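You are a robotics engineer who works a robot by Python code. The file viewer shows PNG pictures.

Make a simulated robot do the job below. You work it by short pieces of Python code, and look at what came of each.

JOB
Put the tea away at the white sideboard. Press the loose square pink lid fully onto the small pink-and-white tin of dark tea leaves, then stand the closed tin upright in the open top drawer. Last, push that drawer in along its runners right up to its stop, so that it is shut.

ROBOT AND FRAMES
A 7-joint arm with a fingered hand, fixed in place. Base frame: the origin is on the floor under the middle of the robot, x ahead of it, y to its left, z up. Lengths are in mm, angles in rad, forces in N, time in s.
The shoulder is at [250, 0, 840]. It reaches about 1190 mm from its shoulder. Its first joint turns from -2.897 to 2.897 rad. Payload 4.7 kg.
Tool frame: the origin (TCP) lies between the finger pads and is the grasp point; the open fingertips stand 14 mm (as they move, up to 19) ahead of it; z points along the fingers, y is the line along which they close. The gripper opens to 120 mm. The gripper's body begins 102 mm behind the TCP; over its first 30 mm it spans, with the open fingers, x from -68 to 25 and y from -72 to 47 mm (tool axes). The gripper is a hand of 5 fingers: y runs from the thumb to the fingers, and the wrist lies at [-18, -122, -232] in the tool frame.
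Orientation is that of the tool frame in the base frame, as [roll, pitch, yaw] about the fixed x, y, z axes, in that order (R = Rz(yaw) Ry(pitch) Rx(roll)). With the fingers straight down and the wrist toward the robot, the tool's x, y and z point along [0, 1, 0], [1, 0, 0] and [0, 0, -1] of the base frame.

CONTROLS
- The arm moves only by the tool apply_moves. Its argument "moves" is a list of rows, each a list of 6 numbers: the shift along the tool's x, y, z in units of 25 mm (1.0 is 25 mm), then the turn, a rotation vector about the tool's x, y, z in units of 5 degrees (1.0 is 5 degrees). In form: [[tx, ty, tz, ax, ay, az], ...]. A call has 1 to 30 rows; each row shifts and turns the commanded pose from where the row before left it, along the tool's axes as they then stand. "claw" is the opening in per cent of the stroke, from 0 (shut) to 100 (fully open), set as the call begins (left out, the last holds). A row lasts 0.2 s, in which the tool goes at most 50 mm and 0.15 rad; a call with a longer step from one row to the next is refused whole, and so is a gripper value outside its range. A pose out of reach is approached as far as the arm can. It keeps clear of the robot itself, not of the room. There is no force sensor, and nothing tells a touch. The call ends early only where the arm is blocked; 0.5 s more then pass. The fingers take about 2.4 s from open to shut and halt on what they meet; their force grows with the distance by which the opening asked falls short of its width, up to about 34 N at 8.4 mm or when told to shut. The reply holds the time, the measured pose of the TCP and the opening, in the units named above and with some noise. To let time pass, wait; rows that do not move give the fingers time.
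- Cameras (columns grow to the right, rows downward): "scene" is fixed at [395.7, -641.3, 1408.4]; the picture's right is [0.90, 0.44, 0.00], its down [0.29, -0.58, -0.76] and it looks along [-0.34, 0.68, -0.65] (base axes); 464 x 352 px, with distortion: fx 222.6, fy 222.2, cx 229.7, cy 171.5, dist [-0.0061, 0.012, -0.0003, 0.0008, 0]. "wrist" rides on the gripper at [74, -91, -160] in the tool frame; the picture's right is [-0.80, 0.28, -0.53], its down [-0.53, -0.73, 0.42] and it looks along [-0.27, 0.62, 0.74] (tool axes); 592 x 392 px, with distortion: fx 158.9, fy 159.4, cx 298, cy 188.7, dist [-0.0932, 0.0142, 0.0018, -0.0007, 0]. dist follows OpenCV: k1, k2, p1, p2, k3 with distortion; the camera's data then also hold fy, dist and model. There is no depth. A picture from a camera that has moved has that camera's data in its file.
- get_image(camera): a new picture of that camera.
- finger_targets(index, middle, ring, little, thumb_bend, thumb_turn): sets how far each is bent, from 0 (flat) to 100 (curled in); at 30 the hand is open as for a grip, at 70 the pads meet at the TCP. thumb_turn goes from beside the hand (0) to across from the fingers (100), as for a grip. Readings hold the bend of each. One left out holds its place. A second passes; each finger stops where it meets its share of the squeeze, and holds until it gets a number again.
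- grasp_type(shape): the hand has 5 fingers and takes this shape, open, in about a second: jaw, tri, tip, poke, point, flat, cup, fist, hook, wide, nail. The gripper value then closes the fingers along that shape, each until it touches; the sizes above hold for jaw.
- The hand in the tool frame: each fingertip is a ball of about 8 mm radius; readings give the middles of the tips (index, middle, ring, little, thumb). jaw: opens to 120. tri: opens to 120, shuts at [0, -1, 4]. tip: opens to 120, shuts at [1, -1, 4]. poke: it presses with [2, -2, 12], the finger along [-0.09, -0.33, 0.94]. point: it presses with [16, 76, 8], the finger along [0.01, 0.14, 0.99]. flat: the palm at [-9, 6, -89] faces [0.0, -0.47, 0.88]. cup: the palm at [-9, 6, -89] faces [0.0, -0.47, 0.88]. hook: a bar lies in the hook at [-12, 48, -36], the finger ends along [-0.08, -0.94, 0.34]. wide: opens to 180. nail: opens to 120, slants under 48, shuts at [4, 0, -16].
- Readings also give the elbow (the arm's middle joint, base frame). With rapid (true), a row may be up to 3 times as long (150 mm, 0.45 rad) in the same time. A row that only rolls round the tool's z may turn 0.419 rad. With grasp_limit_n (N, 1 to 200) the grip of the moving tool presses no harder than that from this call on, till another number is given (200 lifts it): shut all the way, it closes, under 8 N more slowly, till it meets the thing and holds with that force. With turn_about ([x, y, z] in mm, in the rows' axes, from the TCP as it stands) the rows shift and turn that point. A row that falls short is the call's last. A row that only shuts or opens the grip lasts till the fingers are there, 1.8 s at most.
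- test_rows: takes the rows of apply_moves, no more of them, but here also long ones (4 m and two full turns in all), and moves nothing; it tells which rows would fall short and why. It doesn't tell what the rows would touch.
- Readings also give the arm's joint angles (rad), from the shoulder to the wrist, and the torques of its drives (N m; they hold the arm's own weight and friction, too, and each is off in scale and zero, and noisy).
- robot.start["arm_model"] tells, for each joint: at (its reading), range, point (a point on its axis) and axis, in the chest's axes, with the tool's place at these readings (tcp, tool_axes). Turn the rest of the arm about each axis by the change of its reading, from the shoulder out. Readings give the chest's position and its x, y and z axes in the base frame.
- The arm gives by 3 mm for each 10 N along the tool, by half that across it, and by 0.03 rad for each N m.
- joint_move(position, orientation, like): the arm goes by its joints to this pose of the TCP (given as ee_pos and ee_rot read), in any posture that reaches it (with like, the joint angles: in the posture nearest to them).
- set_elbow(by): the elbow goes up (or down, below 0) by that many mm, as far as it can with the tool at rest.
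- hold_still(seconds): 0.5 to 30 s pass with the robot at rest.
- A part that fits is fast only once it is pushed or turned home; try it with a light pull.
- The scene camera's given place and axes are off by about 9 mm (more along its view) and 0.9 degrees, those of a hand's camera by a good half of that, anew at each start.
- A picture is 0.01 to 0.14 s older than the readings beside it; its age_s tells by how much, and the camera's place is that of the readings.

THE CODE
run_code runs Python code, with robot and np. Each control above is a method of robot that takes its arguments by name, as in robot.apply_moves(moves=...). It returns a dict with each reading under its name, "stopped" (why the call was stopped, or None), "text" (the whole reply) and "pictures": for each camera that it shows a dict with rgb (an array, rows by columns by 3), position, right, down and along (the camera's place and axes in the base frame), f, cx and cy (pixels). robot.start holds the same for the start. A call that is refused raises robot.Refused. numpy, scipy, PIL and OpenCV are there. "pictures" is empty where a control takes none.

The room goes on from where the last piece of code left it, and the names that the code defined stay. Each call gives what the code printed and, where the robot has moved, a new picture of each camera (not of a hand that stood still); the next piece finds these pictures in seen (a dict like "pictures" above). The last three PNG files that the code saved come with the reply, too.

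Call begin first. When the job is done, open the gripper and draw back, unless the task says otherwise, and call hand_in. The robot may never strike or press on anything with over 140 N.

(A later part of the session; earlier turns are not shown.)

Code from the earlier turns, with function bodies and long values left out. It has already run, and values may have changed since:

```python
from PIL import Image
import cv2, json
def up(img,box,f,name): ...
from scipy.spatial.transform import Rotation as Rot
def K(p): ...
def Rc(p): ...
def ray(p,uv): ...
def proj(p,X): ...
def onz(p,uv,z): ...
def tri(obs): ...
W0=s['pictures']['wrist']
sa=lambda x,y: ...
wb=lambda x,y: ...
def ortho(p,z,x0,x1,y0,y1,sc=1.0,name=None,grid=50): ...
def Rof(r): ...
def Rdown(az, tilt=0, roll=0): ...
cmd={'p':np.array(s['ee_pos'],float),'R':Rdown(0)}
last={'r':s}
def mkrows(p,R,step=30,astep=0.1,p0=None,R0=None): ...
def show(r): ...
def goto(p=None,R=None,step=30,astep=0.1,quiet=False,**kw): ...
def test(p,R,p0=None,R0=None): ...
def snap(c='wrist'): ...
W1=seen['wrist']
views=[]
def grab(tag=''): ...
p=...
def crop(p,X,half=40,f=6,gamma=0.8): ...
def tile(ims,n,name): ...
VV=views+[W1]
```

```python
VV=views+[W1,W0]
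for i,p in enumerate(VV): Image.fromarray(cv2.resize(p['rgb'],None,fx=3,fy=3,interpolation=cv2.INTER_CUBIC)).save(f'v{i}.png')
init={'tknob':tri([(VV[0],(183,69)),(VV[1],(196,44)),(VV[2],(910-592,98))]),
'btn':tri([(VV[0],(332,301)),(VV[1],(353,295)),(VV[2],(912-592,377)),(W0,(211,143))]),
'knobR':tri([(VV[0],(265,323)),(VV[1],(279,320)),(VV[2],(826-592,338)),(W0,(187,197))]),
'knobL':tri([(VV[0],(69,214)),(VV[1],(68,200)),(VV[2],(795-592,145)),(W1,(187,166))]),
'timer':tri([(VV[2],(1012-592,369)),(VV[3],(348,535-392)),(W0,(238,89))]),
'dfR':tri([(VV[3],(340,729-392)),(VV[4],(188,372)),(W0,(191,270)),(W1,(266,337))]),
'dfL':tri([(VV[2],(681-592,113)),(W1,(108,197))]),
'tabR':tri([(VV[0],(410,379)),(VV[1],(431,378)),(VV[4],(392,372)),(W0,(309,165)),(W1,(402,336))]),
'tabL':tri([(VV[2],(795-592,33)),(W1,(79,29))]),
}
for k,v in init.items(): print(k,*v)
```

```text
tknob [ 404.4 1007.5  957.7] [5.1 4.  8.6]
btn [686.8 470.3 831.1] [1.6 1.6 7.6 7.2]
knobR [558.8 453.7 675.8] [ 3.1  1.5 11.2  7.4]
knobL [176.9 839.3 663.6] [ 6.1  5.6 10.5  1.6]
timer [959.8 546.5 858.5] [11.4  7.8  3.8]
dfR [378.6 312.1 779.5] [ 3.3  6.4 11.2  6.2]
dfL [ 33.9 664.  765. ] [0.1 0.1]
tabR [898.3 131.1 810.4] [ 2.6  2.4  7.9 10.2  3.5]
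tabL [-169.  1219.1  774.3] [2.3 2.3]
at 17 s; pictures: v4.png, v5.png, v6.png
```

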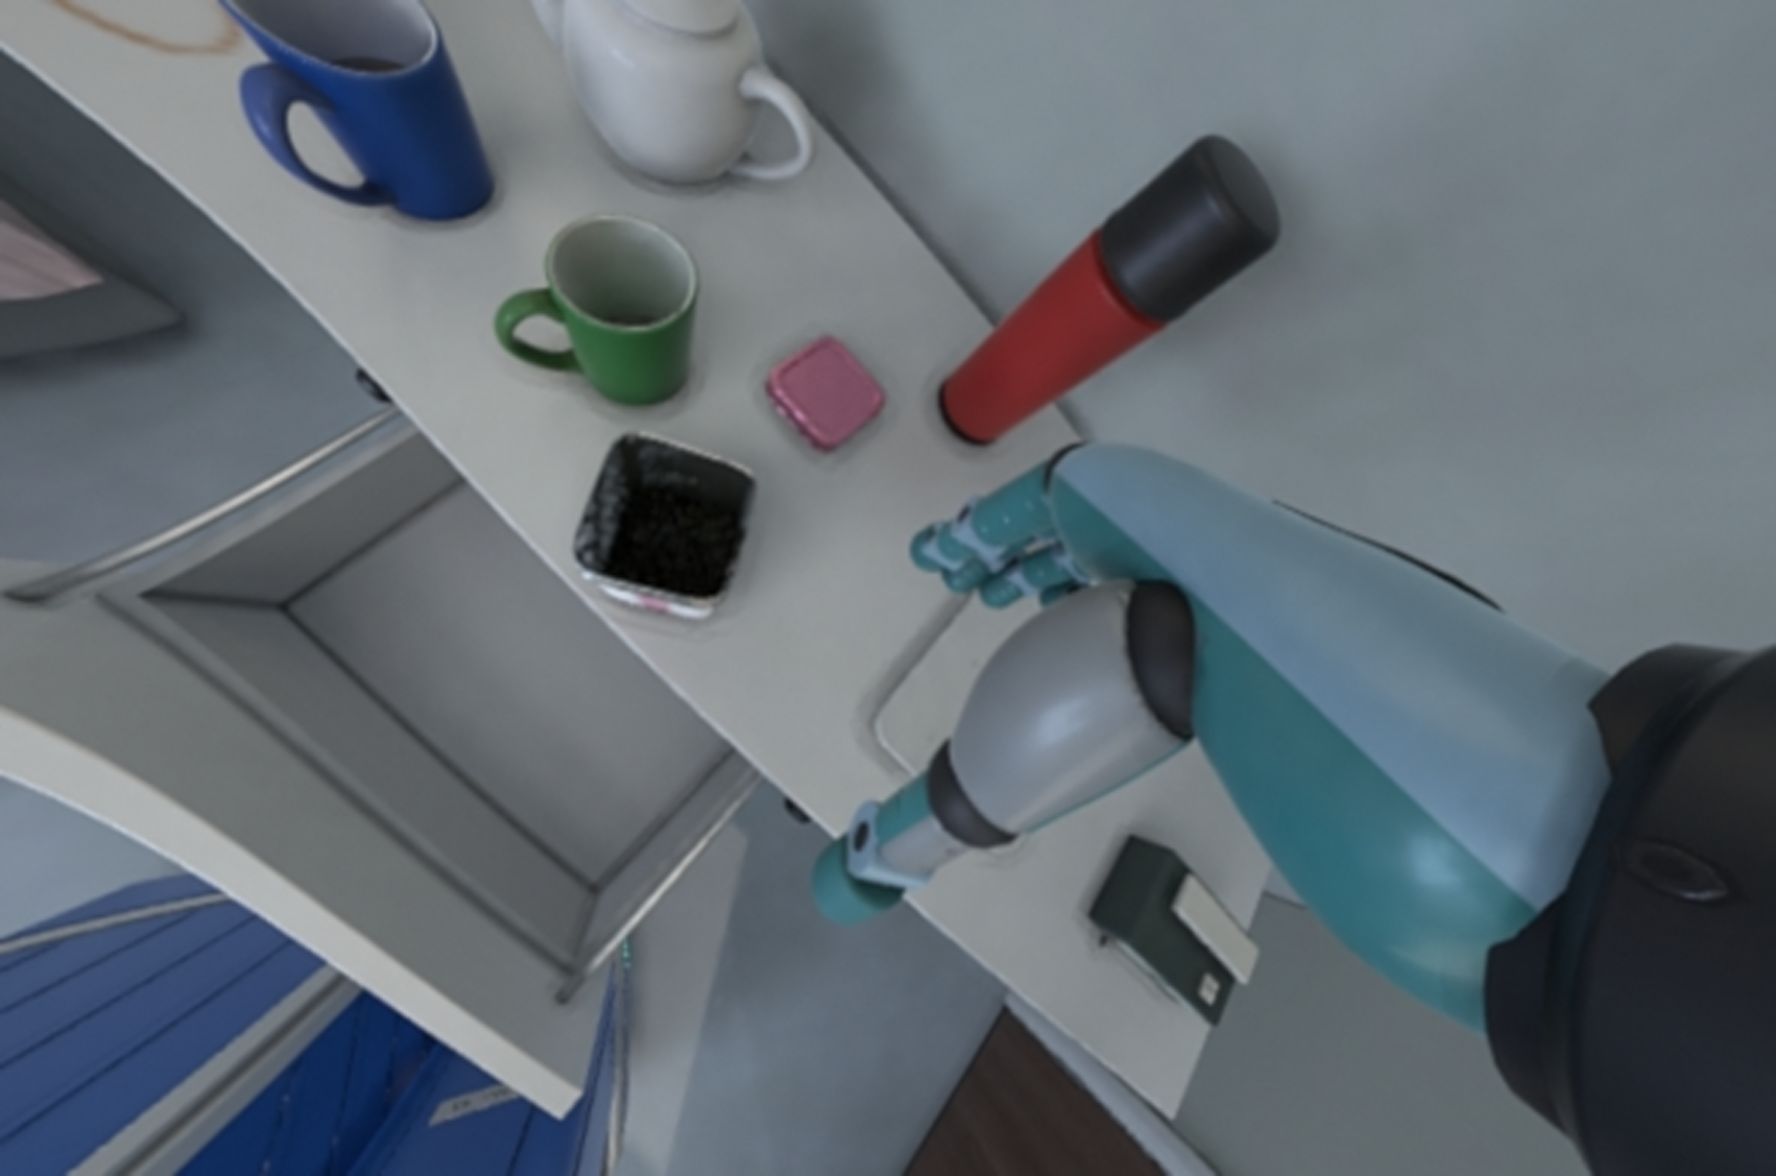

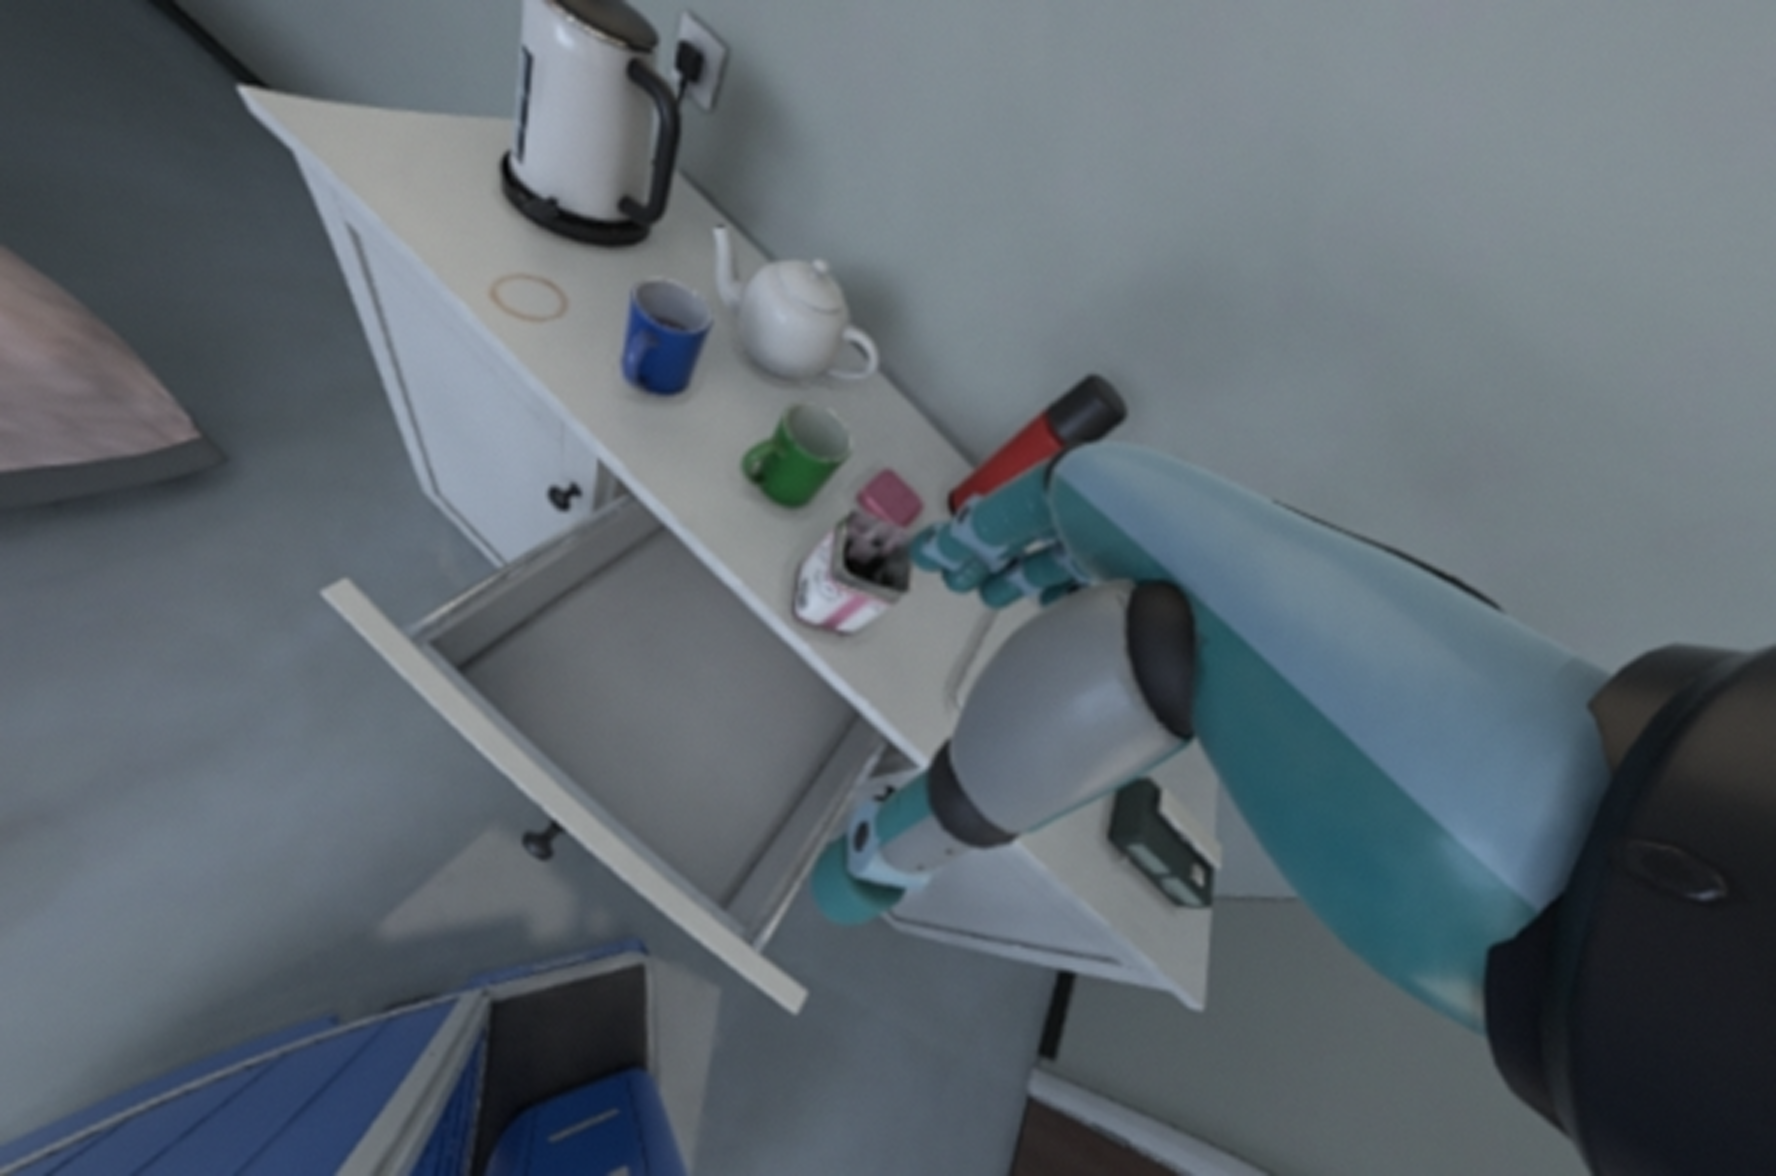

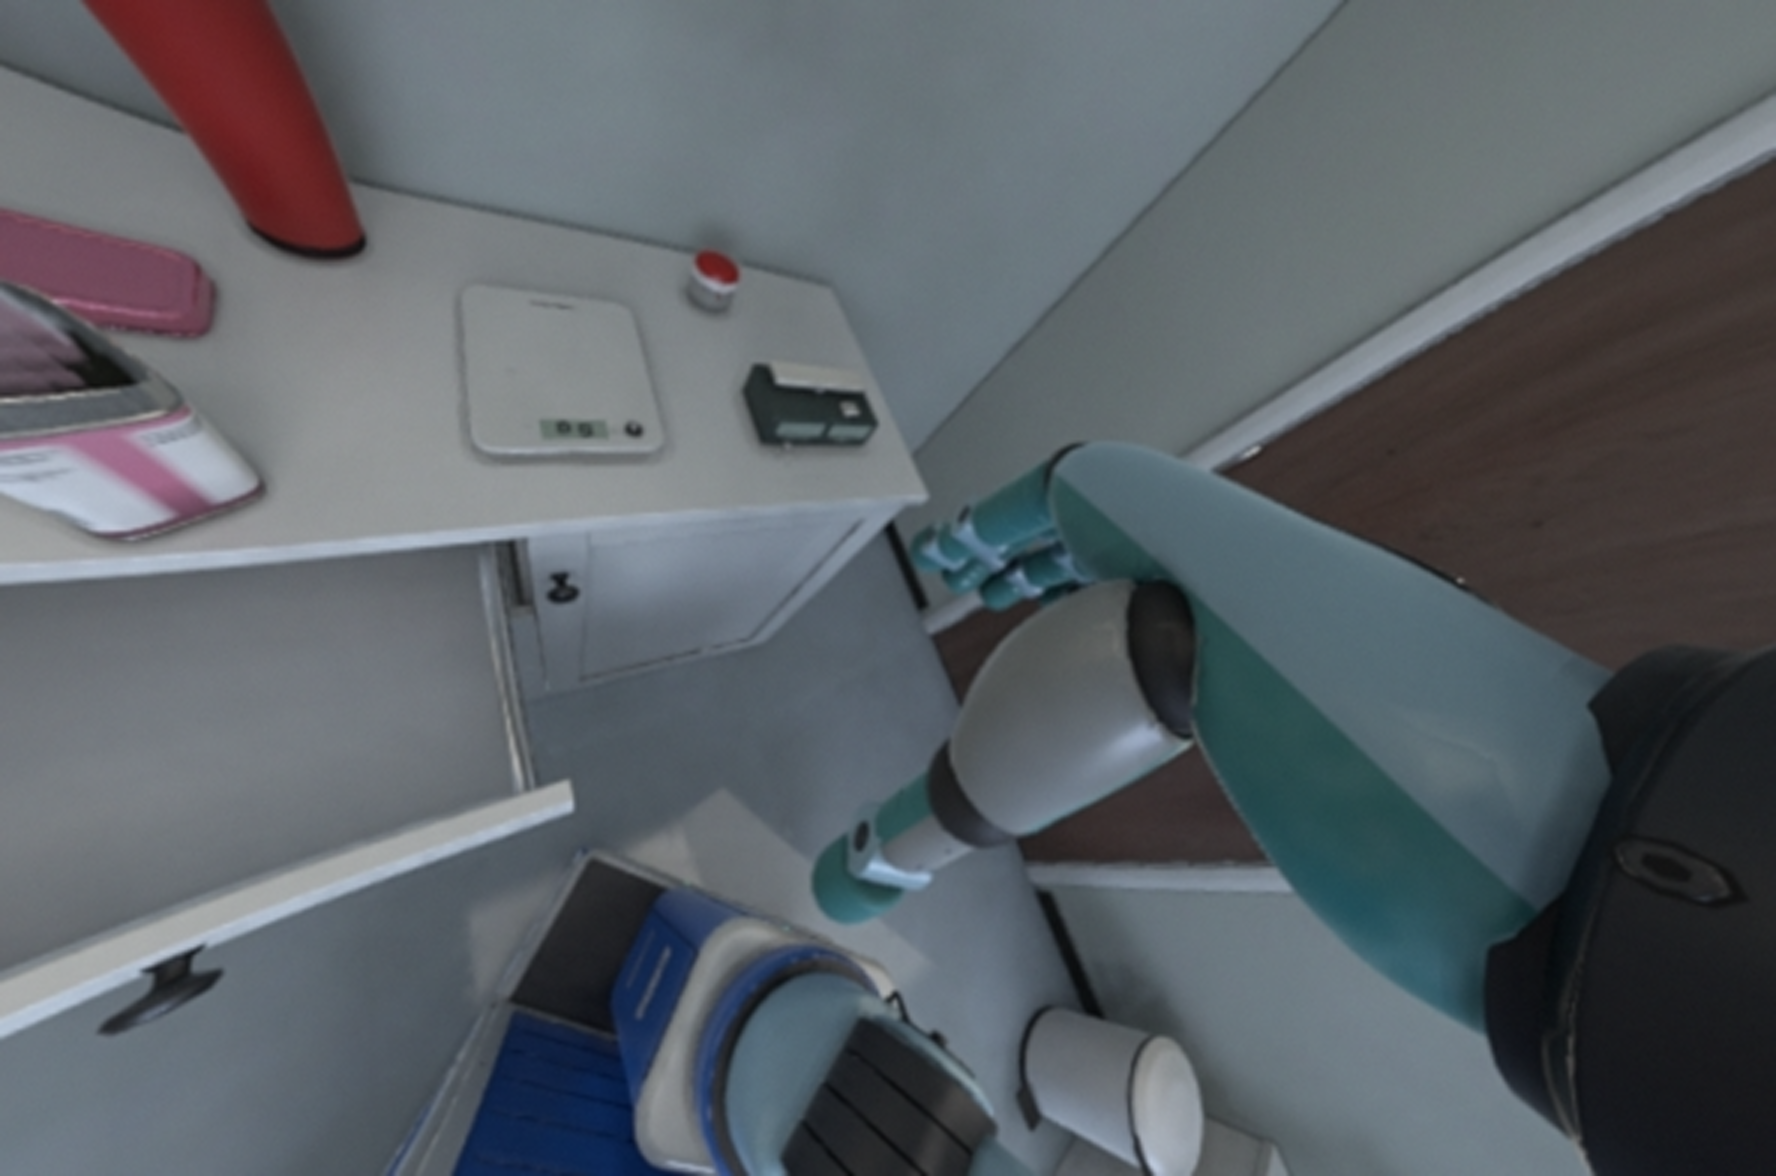

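View /workdir/runs/start0/v0.png

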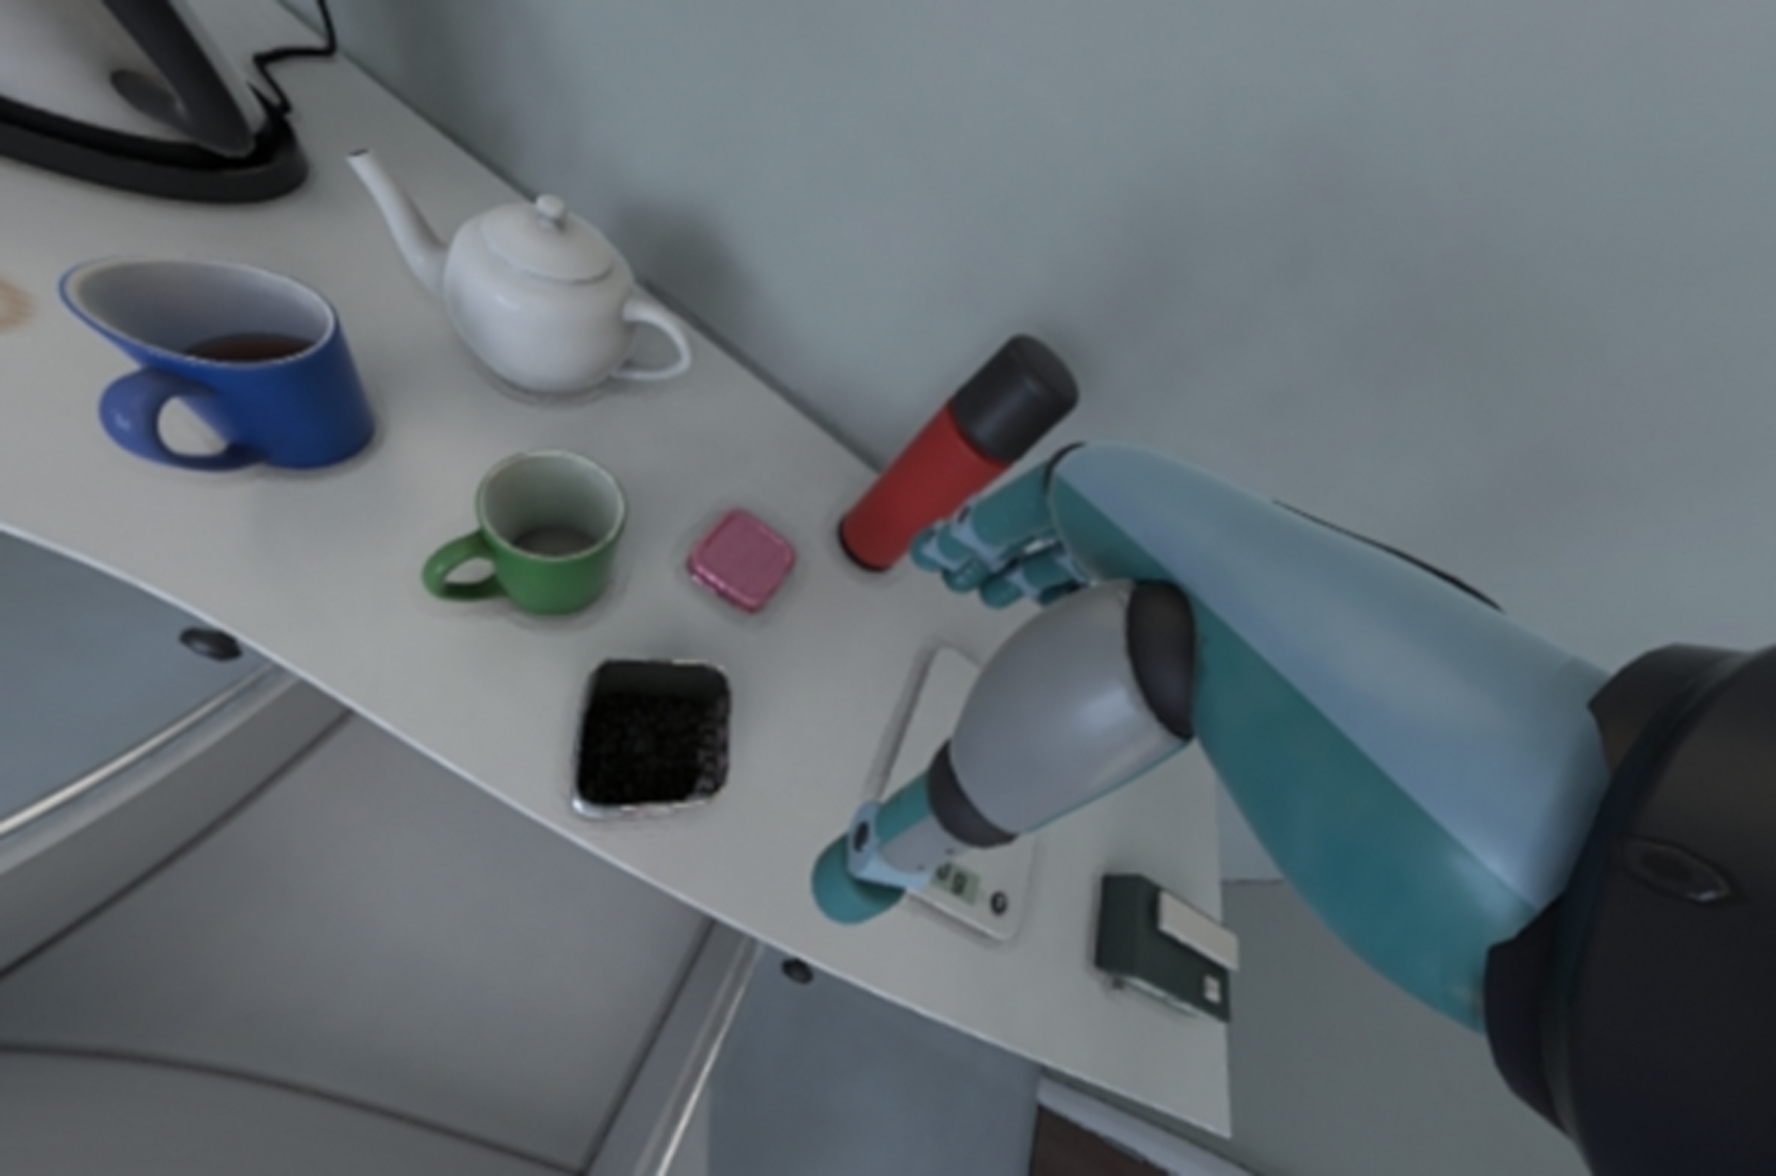

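View /workdir/runs/start0/v1.png

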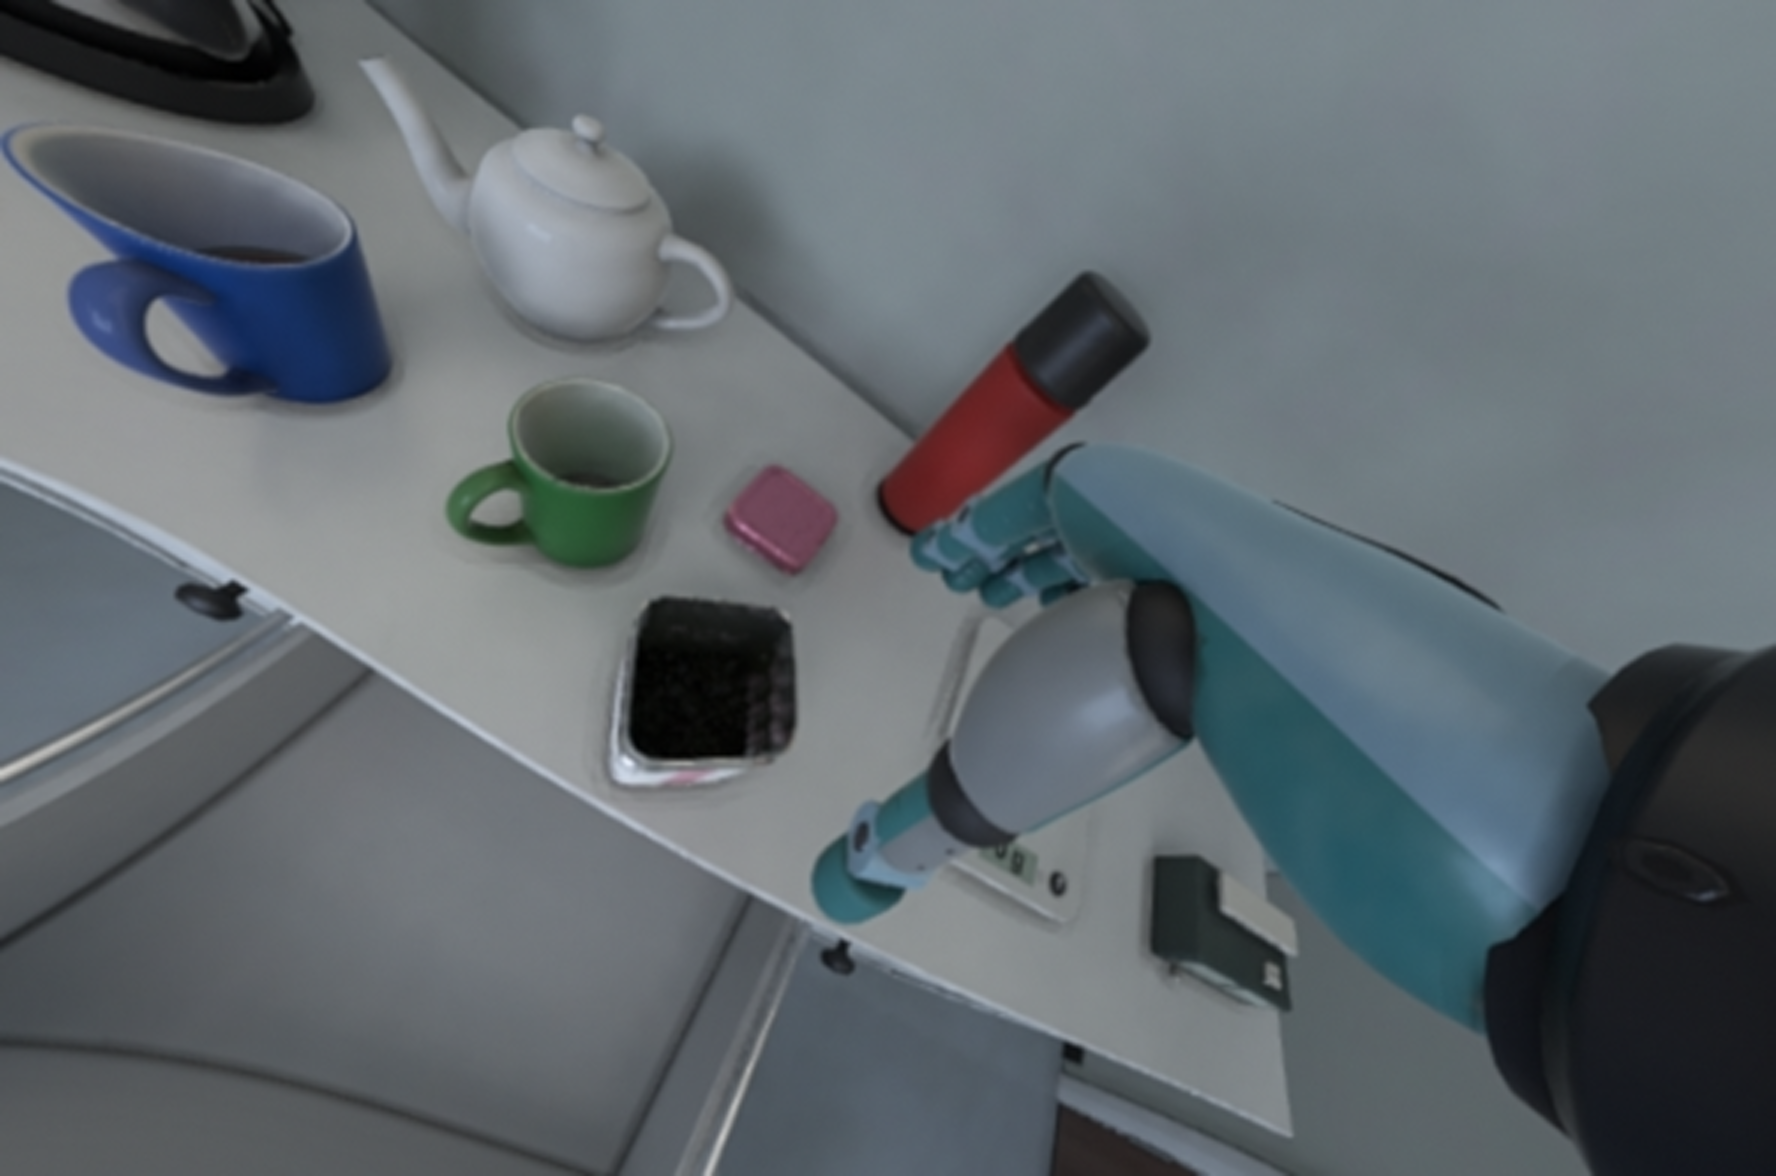

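View /workdir/runs/start0/v2.png

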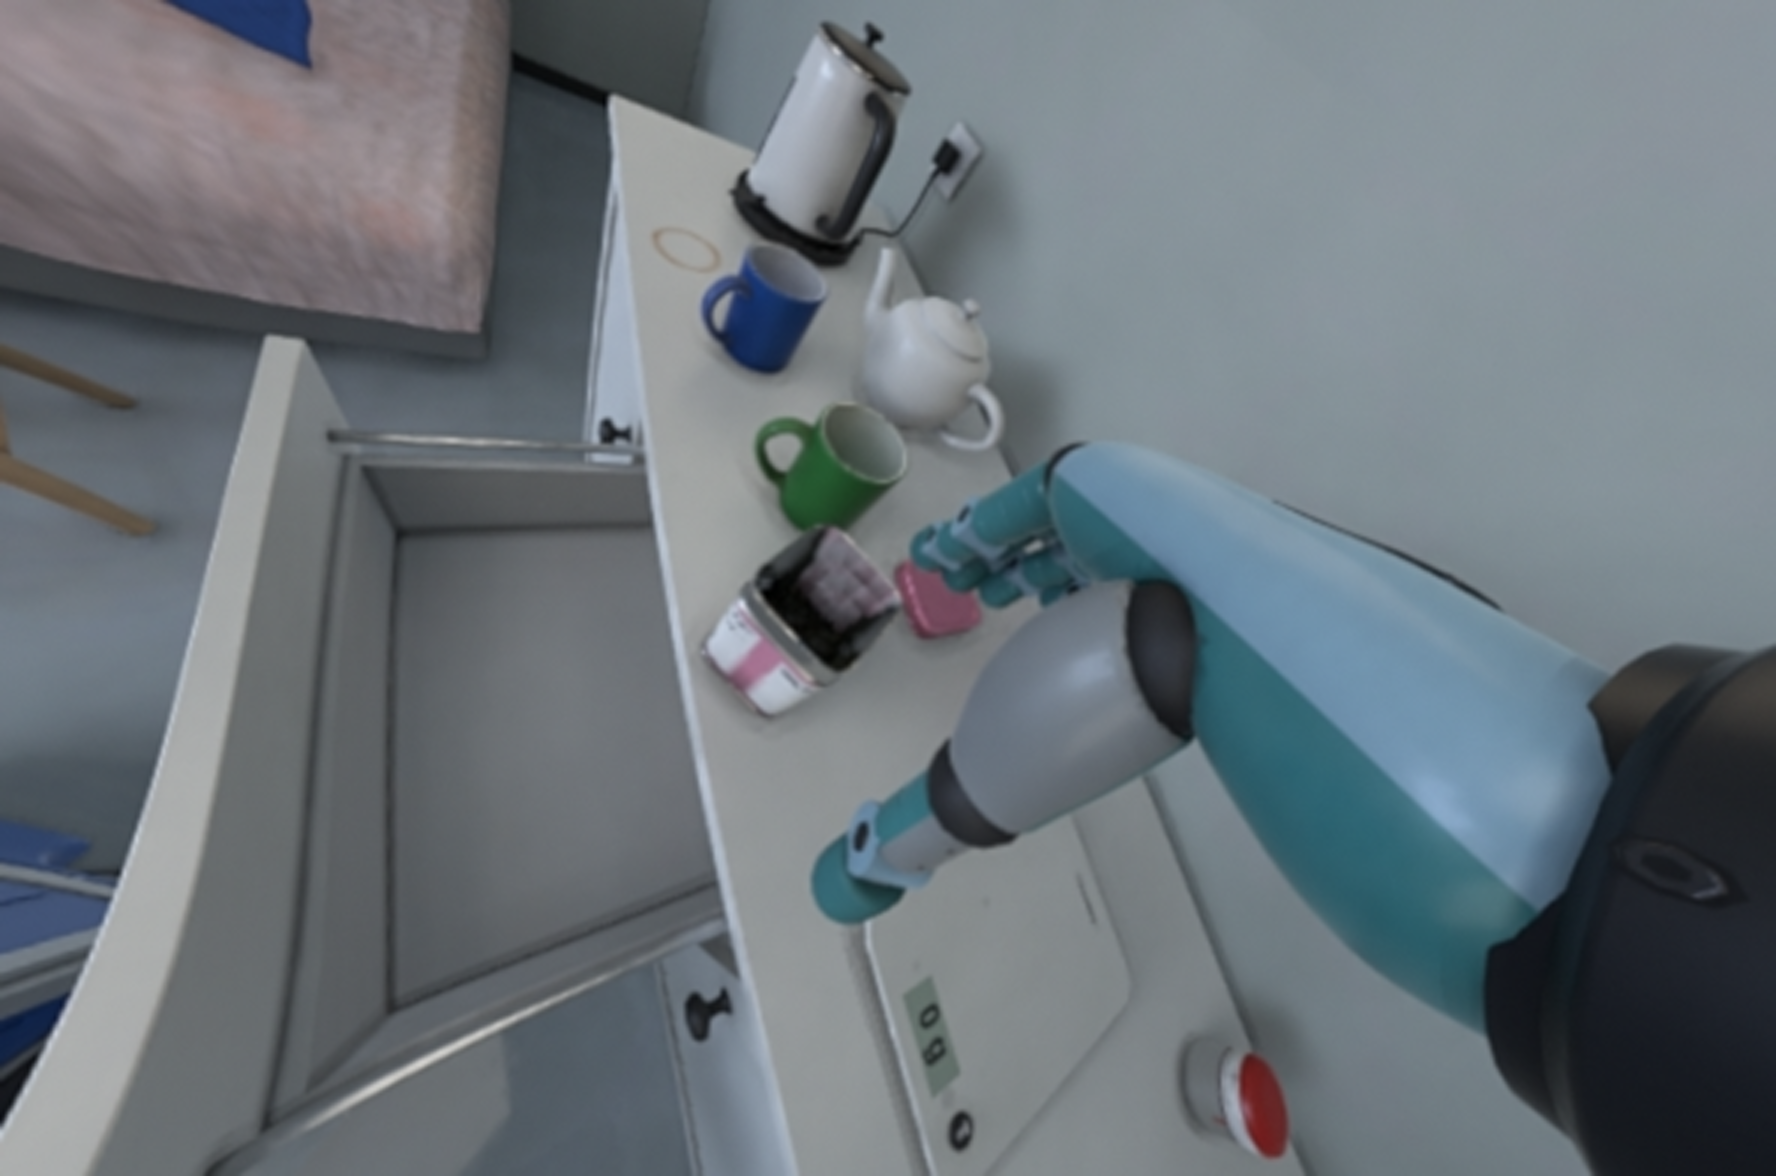

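View /workdir/runs/start0/v3.png

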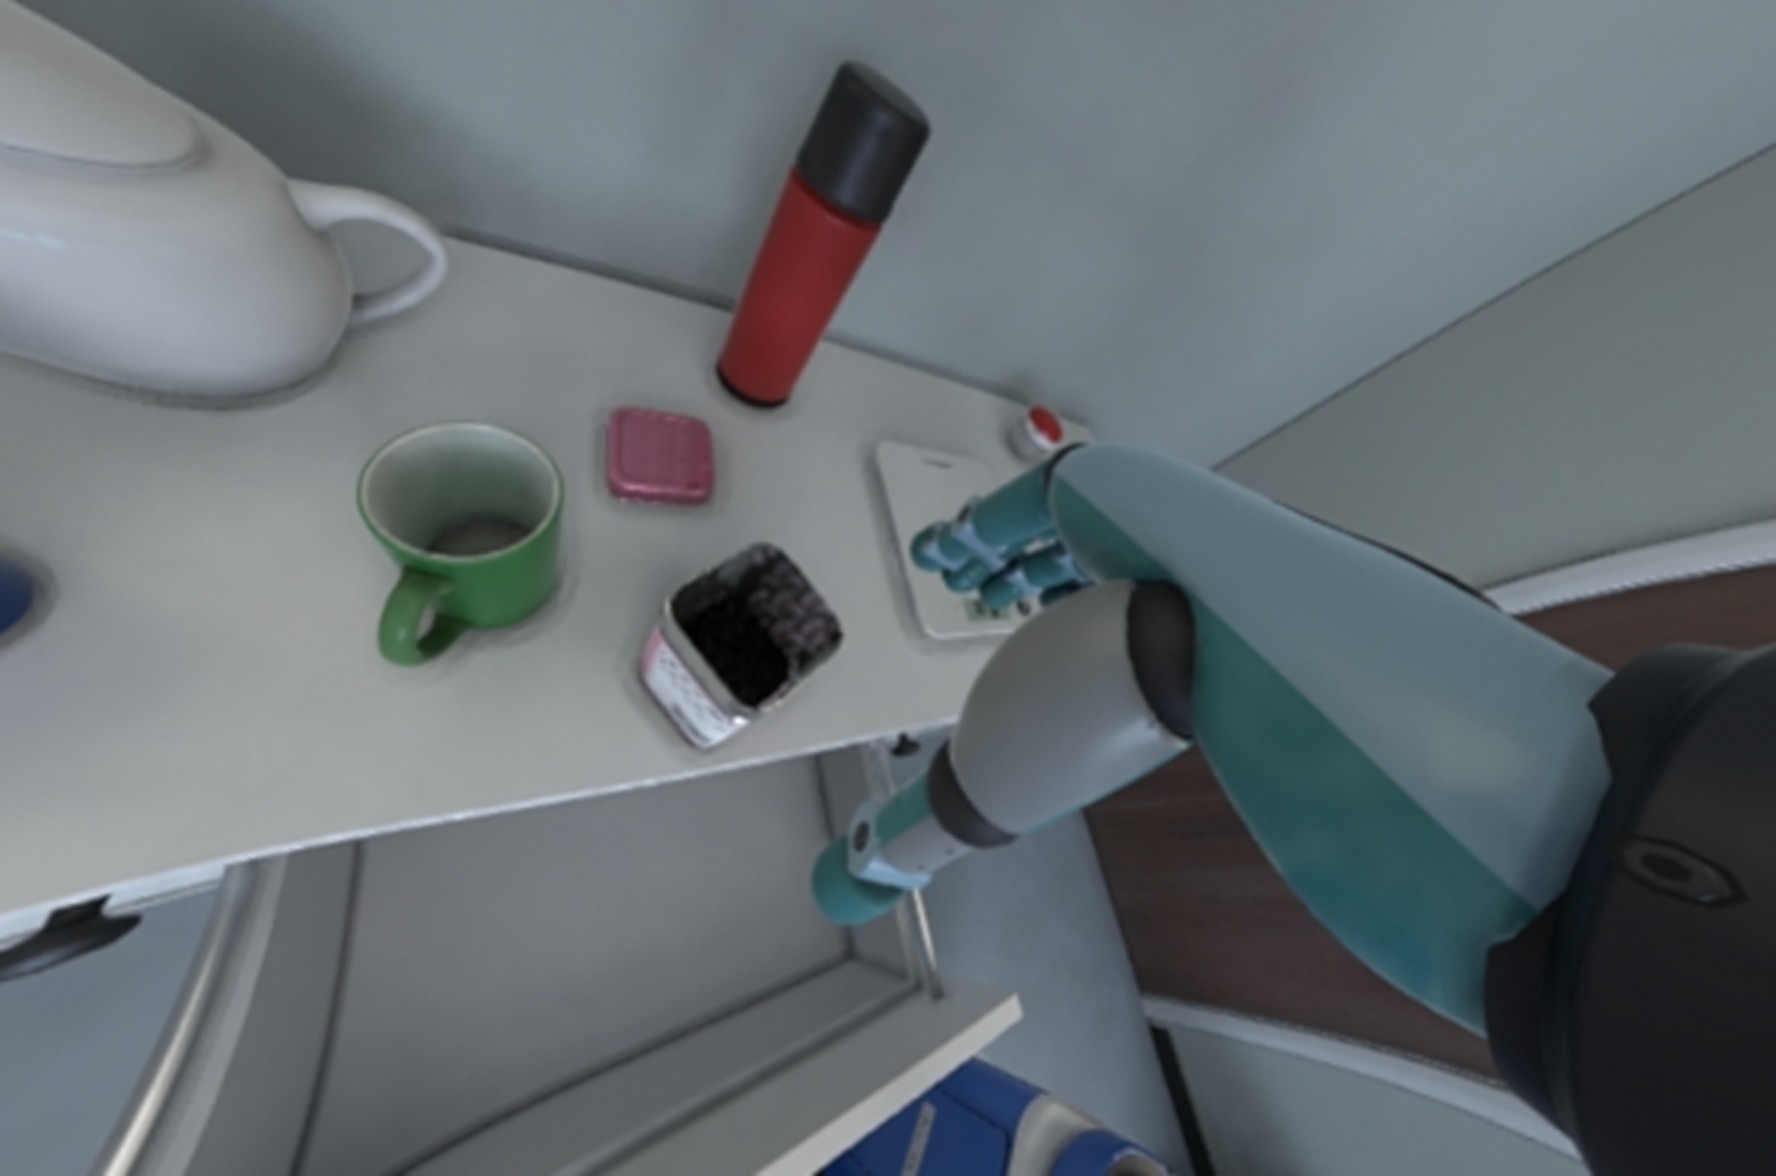

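```python
from scipy.optimize import least_squares
OB={'btn':{0:(999,903),1:(1058,884),2:(961,1131),3:(1024,606),6:(633,429)},
'tabR':{0:(1230,1135),1:(1292,1134),4:(1174,1117),5:(1203,1007),6:(926,494)},
'tabL':{2:(612,95),5:(240,86)},
'tknob':{0:(551,208),1:(588,128),2:(971,307),5:(820,267)},
'spout':{0:(360,154),1:(373,61),2:(890,250),5:(720,229)},
'ring':{2:(686,250),5:(529,297)},
'timer':{2:(1263,1105),3:(1046,425),6:(717,268)},
'dRi':{3:(1016,994),4:(583,1092),5:(808,993),6:(570,781)},
'dRo':{3:(1022,1015),4:(563,1118),5:(796,1013),6:(574,808)},
'dLo':{2:(266,337),5:(321,592)},'dLi':{2:(303,340),5:(346,577)},
'fR':{2:(392,1010),3:(850,955),4:(596,889)},'fL':{2:(398,533),4:(285,605)},
'clk':{0:(1212,990),1:(1272,975),4:(1209,990),6:(850,409)},
'lid':{0:(743,557),1:(783,514),3:(661,452),4:(828,391),5:(891,495)},
'mug':{0:(551,505),1:(591,434),2:(862,443),3:(461,492),4:(622,271),5:(817,432)},
'plug':{2:(946,157),5:(688,62)}}
def corr(p,h,d=None):
    q=dict(p);R=Rc(p).T
    R2=R@Rot.from_rotvec(np.radians(h[:3])).as_matrix();pos=p['position']+R@h[3:6]
    if d is not None:
        R2=Rot.from_rotvec(np.radians(d[:3])).as_matrix()@R2;pos=pos+d[3:]
    q['position']=pos;q['right'],q['down'],q['along']=R2.T
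    return q
names=list(OB)
X0=np.array([tri([(VV[i],wb(*uv)) for i,uv in OB[n].items()])[0] for n in names])
def res(x,full=False):
    h=x[:6];D=x[6:6+42].reshape(7,6);X=x[48:].reshape(-1,3);cs=[corr(p,h,D[i]) for i,p in enumerate(VV)]
    out=[];
    for n,P in zip(names,X):
        e=[proj(cs[i],P)[0]-wb(*uv) for i,uv in OB[n].items()]
        if full: print(n,P,np.round(np.linalg.norm(e,axis=1),2).tolist())
        out+=list(np.ravel(e)/(0.9 if n in('mug','lid') else 0.4))
    out+=list(h[:3]/0.5)+list(h[3:]/4)+list((D[:,:3]/0.08).ravel())+list((D[:,3:]/0.5).ravel())
    return np.array(out)
sol=least_squares(res,np.r_[np.zeros(48),X0.ravel()],loss='soft_l1')
res(sol.x,True);H=sol.x[:6];print(np.round(H,2).tolist(),np.round(np.sqrt(np.diag(np.linalg.inv(sol.jac.T@sol.jac)))[:6],2).tolist())
print(np.round(sol.x[6:48].reshape(7,6),2).tolist())
PT=dict(zip(names,sol.x[48:].reshape(-1,3)))
for hh in(np.zeros(6),H):
    p=VV[1];q=corr(p,hh);print((proj(q,p['cmdp']+p['tips']@p['cmdR'].T)+.5)*3)
```

```text
btn [695.9 477.8 821.6] [0.28, 0.04, 0.06, 0.38, 0.11]
tabR [903.5 139.2 803.4] [0.06, 0.05, 0.11, 0.29, 0.26]
tabL [-147.4 1195.3  803.8] [0.15, 0.11]
tknob [ 410.4 1040.7  948.9] [0.34, 0.27, 0.15, 0.31]
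spout [ 299.7 1095.   916.3] [0.28, 0.22, 0.43, 0.39]
ring [ 119.9 1015.4  802.9] [0.19, 0.18]
timer [980.3 554.5 854.6] [0.18, 0.29, 0.27]
dRi [394.9 332.5 775.5] [0.24, 0.26, 0.19, 0.26]
dRo [383.4 321.  775.4] [0.14, 0.16, 0.3, 2.09]
dLo [ 37.9 668.6 777.5] [0.04, 0.05]
dLi [ 49.5 681.4 778.5] [0.02, 0.02]
fR [374.  376.9 574.6] [0.32, 0.06, 0.78]
fL [ 82.7 664.1 562.2] [0.46, 0.25]
clk [886.  301.4 860.9] [0.2, 0.4, 0.18, 0.07]
lid [551.1 822.3 817.1] [0.39, 0.41, 0.31, 0.8, 1.46]
mug [407.8 827.2 894.2] [0.65, 0.49, 0.28, 0.5, 0.48, 0.41]
plug [ 234.5 1438.1  954.4] [0.02, 0.02]
[0.57, 0.24, 0.25, -3.23, -4.14, 3.78] [0.15, 0.16, 0.14, 2.12, 1.74, 2.53]
[[0.04, -0.05, 0.06, 0.19, 0.39, 0.07], [-0.07, -0.02, -0.06, -0.01, -0.29, 0.02], [0.03, 0.04, 0.01, -0.11, 0.12, -0.2], [0.01, -0.0, -0.04, 0.01, -0.03, -0.05], [-0.01, 0.05, 0.06, -0.06, -0.07, 0.06], [-0.04, -0.02, -0.01, -0.05, -0.17, 0.09], [0.03, -0.01, -0.02, 0.04, 0.09, -0.01]]
[[ 921.9  545.9]
 [ 953.4  568.3]
 [ 988.3  583.1]
 [1043.8  587.4]
 [ 839.   847.4]]
[[ 926.8  558.6]
 [ 958.8  581. ]
 [ 994.1  595.8]
 [1050.7  600.2]
 [ 846.9  872.5]]
at 17 s; pictures: none, as the robot has not moved
```

```python
from scipy.ndimage import map_coordinates, gaussian_filter
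D=sol.x[6:48].reshape(7,6)
CV=[corr(p,H,D[i]) for i,p in enumerate(VV)]
def rsq(cx,cy,z,yaw,a,r,n=10,m=4,b=None):
    b=a if b is None else b
    P=[];N=[]
    for k in range(4):
        c,sn=np.cos(k*np.pi/2),np.sin(k*np.pi/2);Rk=np.array([[c,-sn],[sn,c]])
        A,B=(a,b) if k%2==0 else (b,a)
        for t in np.linspace(-1,1,n): P.append(Rk@[A,t*(B-r)]);N.append(Rk@[1,0])
        for t in (np.arange(m)+1)/(m+1)*np.pi/2:
            d=np.array([np.cos(t),np.sin(t)]);P.append(Rk@(np.array([A-r,B-r])+r*d));N.append(Rk@d)
    y=np.radians(yaw);Ry=np.array([[np.cos(y),-np.sin(y)],[np.sin(y),np.cos(y)]])
    P=np.array(P)@Ry.T+[cx,cy];N=np.array(N)@Ry.T
    return np.c_[P,np.full(len(P),z)],np.c_[N,np.zeros(len(N))]
def overlay(p,X,curves,half=45,f=5,cols=[(255,255,0),(0,255,255),(0,255,0),(255,0,0)]):
    im,x0,y0=crop(p,X,half,f);im=np.ascontiguousarray(im)
    for j,C in enumerate(curves):
        uv=(proj(p,C)-[x0,y0]+.5)*f-.5
        for u in uv: cv2.circle(im,(int(round(u[0]*16)),int(round(u[1]*16))),18,cols[j%len(cols)],-1,cv2.LINE_AA,4)
    return im
print(tri([(CV[0],wb(655,733)),(CV[1],wb(712,680)),(CV[2],wb(828,598)),(CV[3],wb(755,625)),(CV[4],wb(667,517))]))
Xt=tri([(CV[0],wb(655,733)),(CV[1],wb(712,680)),(CV[2],wb(828,598)),(CV[3],wb(755,625)),(CV[4],wb(667,517))])[0]
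tile([ortho(p,Xt[2],Xt[0]-70,Xt[0]+70,Xt[1]-70,Xt[1]+70,3,grid=20) for p in CV[:6]],3,'a.png')
tile([ortho(p,818,480,620,750,890,3,grid=20) for p in CV[:6]],3,'b.png')
```

```text
(array([445. , 680.4, 909. ]), array([1.7, 0.5, 1.4, 0.7, 1.3]))
at 17 s; pictures: a.png, b.png
```

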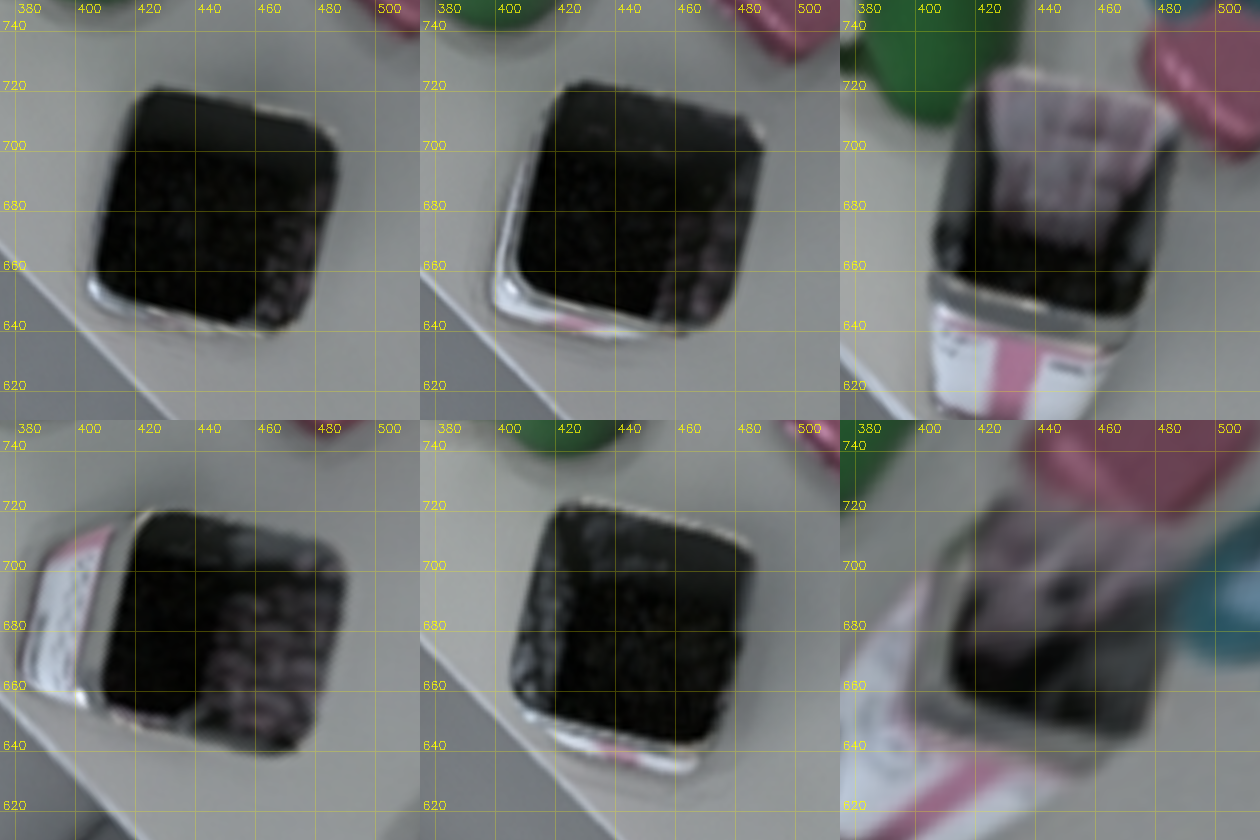

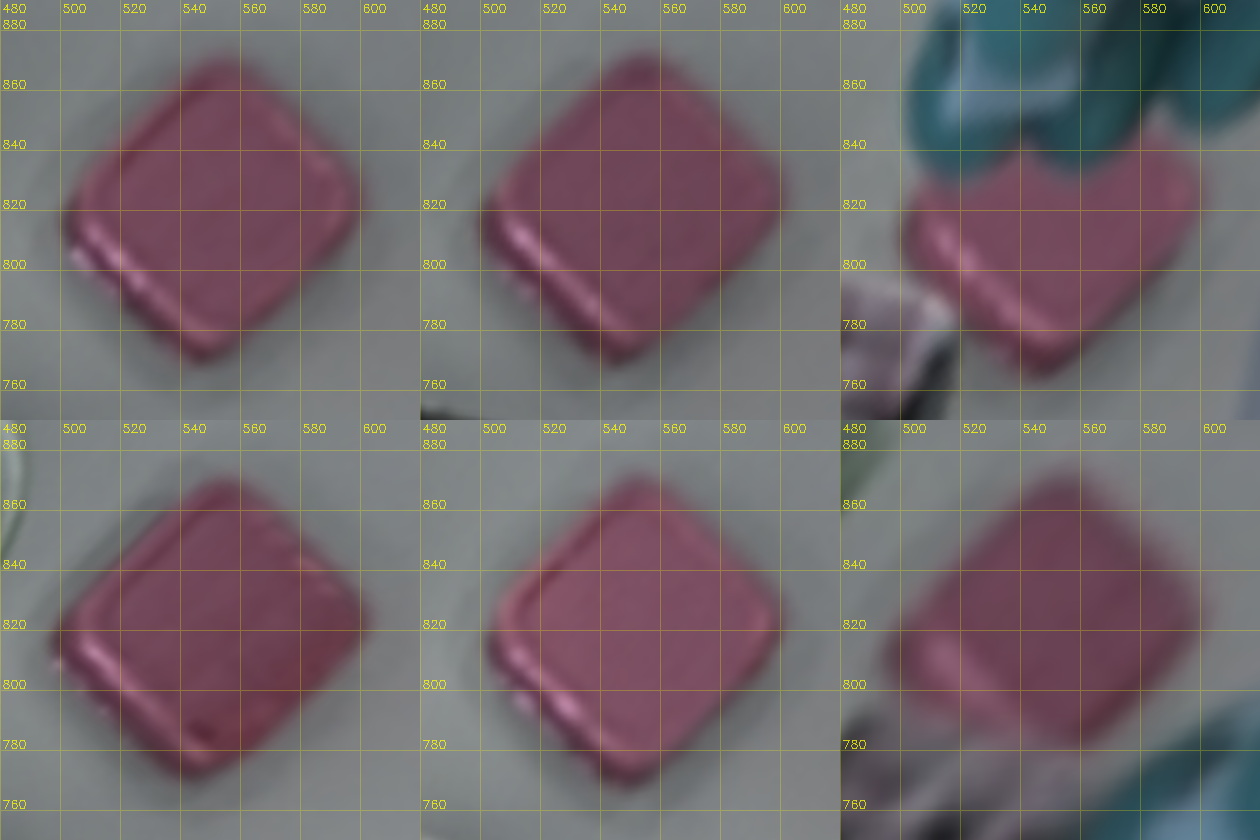

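```python
def chan(p,kind):
    im=p['rgb'].astype(float)
    if kind=='dark': return -im.mean(2)      # high inside
    if kind=='pink': return im[...,0]-im[...,1]
    if kind=='green': return -im[...,1]
def edges(p,P,N,kind,rng=2.5,thr=6):
    I=chan(p,kind);uv=proj(p,P);T=np.cross([0,0,1.],N);t=proj(p,P+T*0.5)-uv;t/=np.linalg.norm(t,axis=1)[:,None]
    n=np.c_[t[:,1],-t[:,0]];sg=np.sign(((proj(p,P+N*0.5)-uv)*n).sum(1));n*=sg[:,None]
    ts=np.arange(-rng,rng+.01,0.1);S=uv[:,None]+n[:,None]*ts[None,:,None]
    def smp(S): return map_coordinates(I,[S[...,1],S[...,0]],order=3,mode='nearest')
    g=smp(S-n[:,None]*0.6)-smp(S+n[:,None]*0.6)
    k=g.argmax(1);ok=(g.max(1)>thr)&(k>0)&(k<len(ts)-1)
    return uv+n*ts[k][:,None],n,ok
def fit_rim(cs,x0,it=5,free=None):
    x=np.array(x0,float)
    for j in range(it):
        P,N=rsq(*x);E=[edges(p,P,N,'dark',3 if j<2 else 1.5,12) for p in cs]
        def f(y):
            P,N=rsq(*y);return np.r_[np.concatenate([((proj(p,P)-e)*n).sum(1)[ok] for p,(e,n,ok) in zip(cs,E)]),(y-x0)*(free if free is not None else 1e-3)]
        so=least_squares(f,x,loss='soft_l1',f_scale=0.3);x=so.x
    print('rms',np.sqrt(np.mean(so.fun**2)).round(2),len(so.fun));return x
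def lidpts(p,x):
    cx,cy,zt,yaw,a,r,zb=x
    P,N=rsq(cx,cy,zt,yaw,a,r);facing=((p['position']-P)*N).sum(1)>0
    P[facing,2]=zb
    return P,N,facing
def fit_lid(cs,x0,it=5,free=None,mask=None):
    x=np.array(x0,float)
    for j in range(it):
        E=[]
        for p in cs:
            P,N,fa=lidpts(p,x);e,n,ok=edges(p,P,N,'pink',3 if j<2 else 1.5,8);E.append((e,n,ok,fa))
        def f(y):
            o=[]
            for p,(e,n,ok,fa) in zip(cs,E):
                P,N=rsq(*y[:6]);P[fa,2]=y[6];o.append(((proj(p,P)-e)*n).sum(1)[ok])
            return np.r_[np.concatenate(o),(y-x0)*(free if free is not None else 1e-3)]
        so=least_squares(f,x,loss='soft_l1',f_scale=0.3);x=so.x
    print('rms',np.sqrt(np.mean(so.fun**2)).round(2),len(so.fun));return x
TIN=fit_rim(CV[:5],[444,680,914,-12,35,10]);print(TIN)
LID=fit_lid([CV[i] for i in(0,1,3,4)],[551,822,818,47,38,10,804]);print(LID)
tile([overlay(p,TIN[:3],[rsq(*TIN)[0],rsq(TIN[0],TIN[1],803.5,TIN[3],37,10)[0]]) for p in CV[:6]],3,'a.png')
tile([overlay(p,LID[:3],[lidpts(p,LID)[0]],28,8) for p in CV[:6]],3,'b.png')
```

```text
rms 0.41 277
[445.8 679.9 916.8 -13.4  35.2  14.3]
rms 0.24 231
[551.5 821.1 822.4  45.2  37.4  16.9 803.9]
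at 17 s; pictures: a.png, b.png
```

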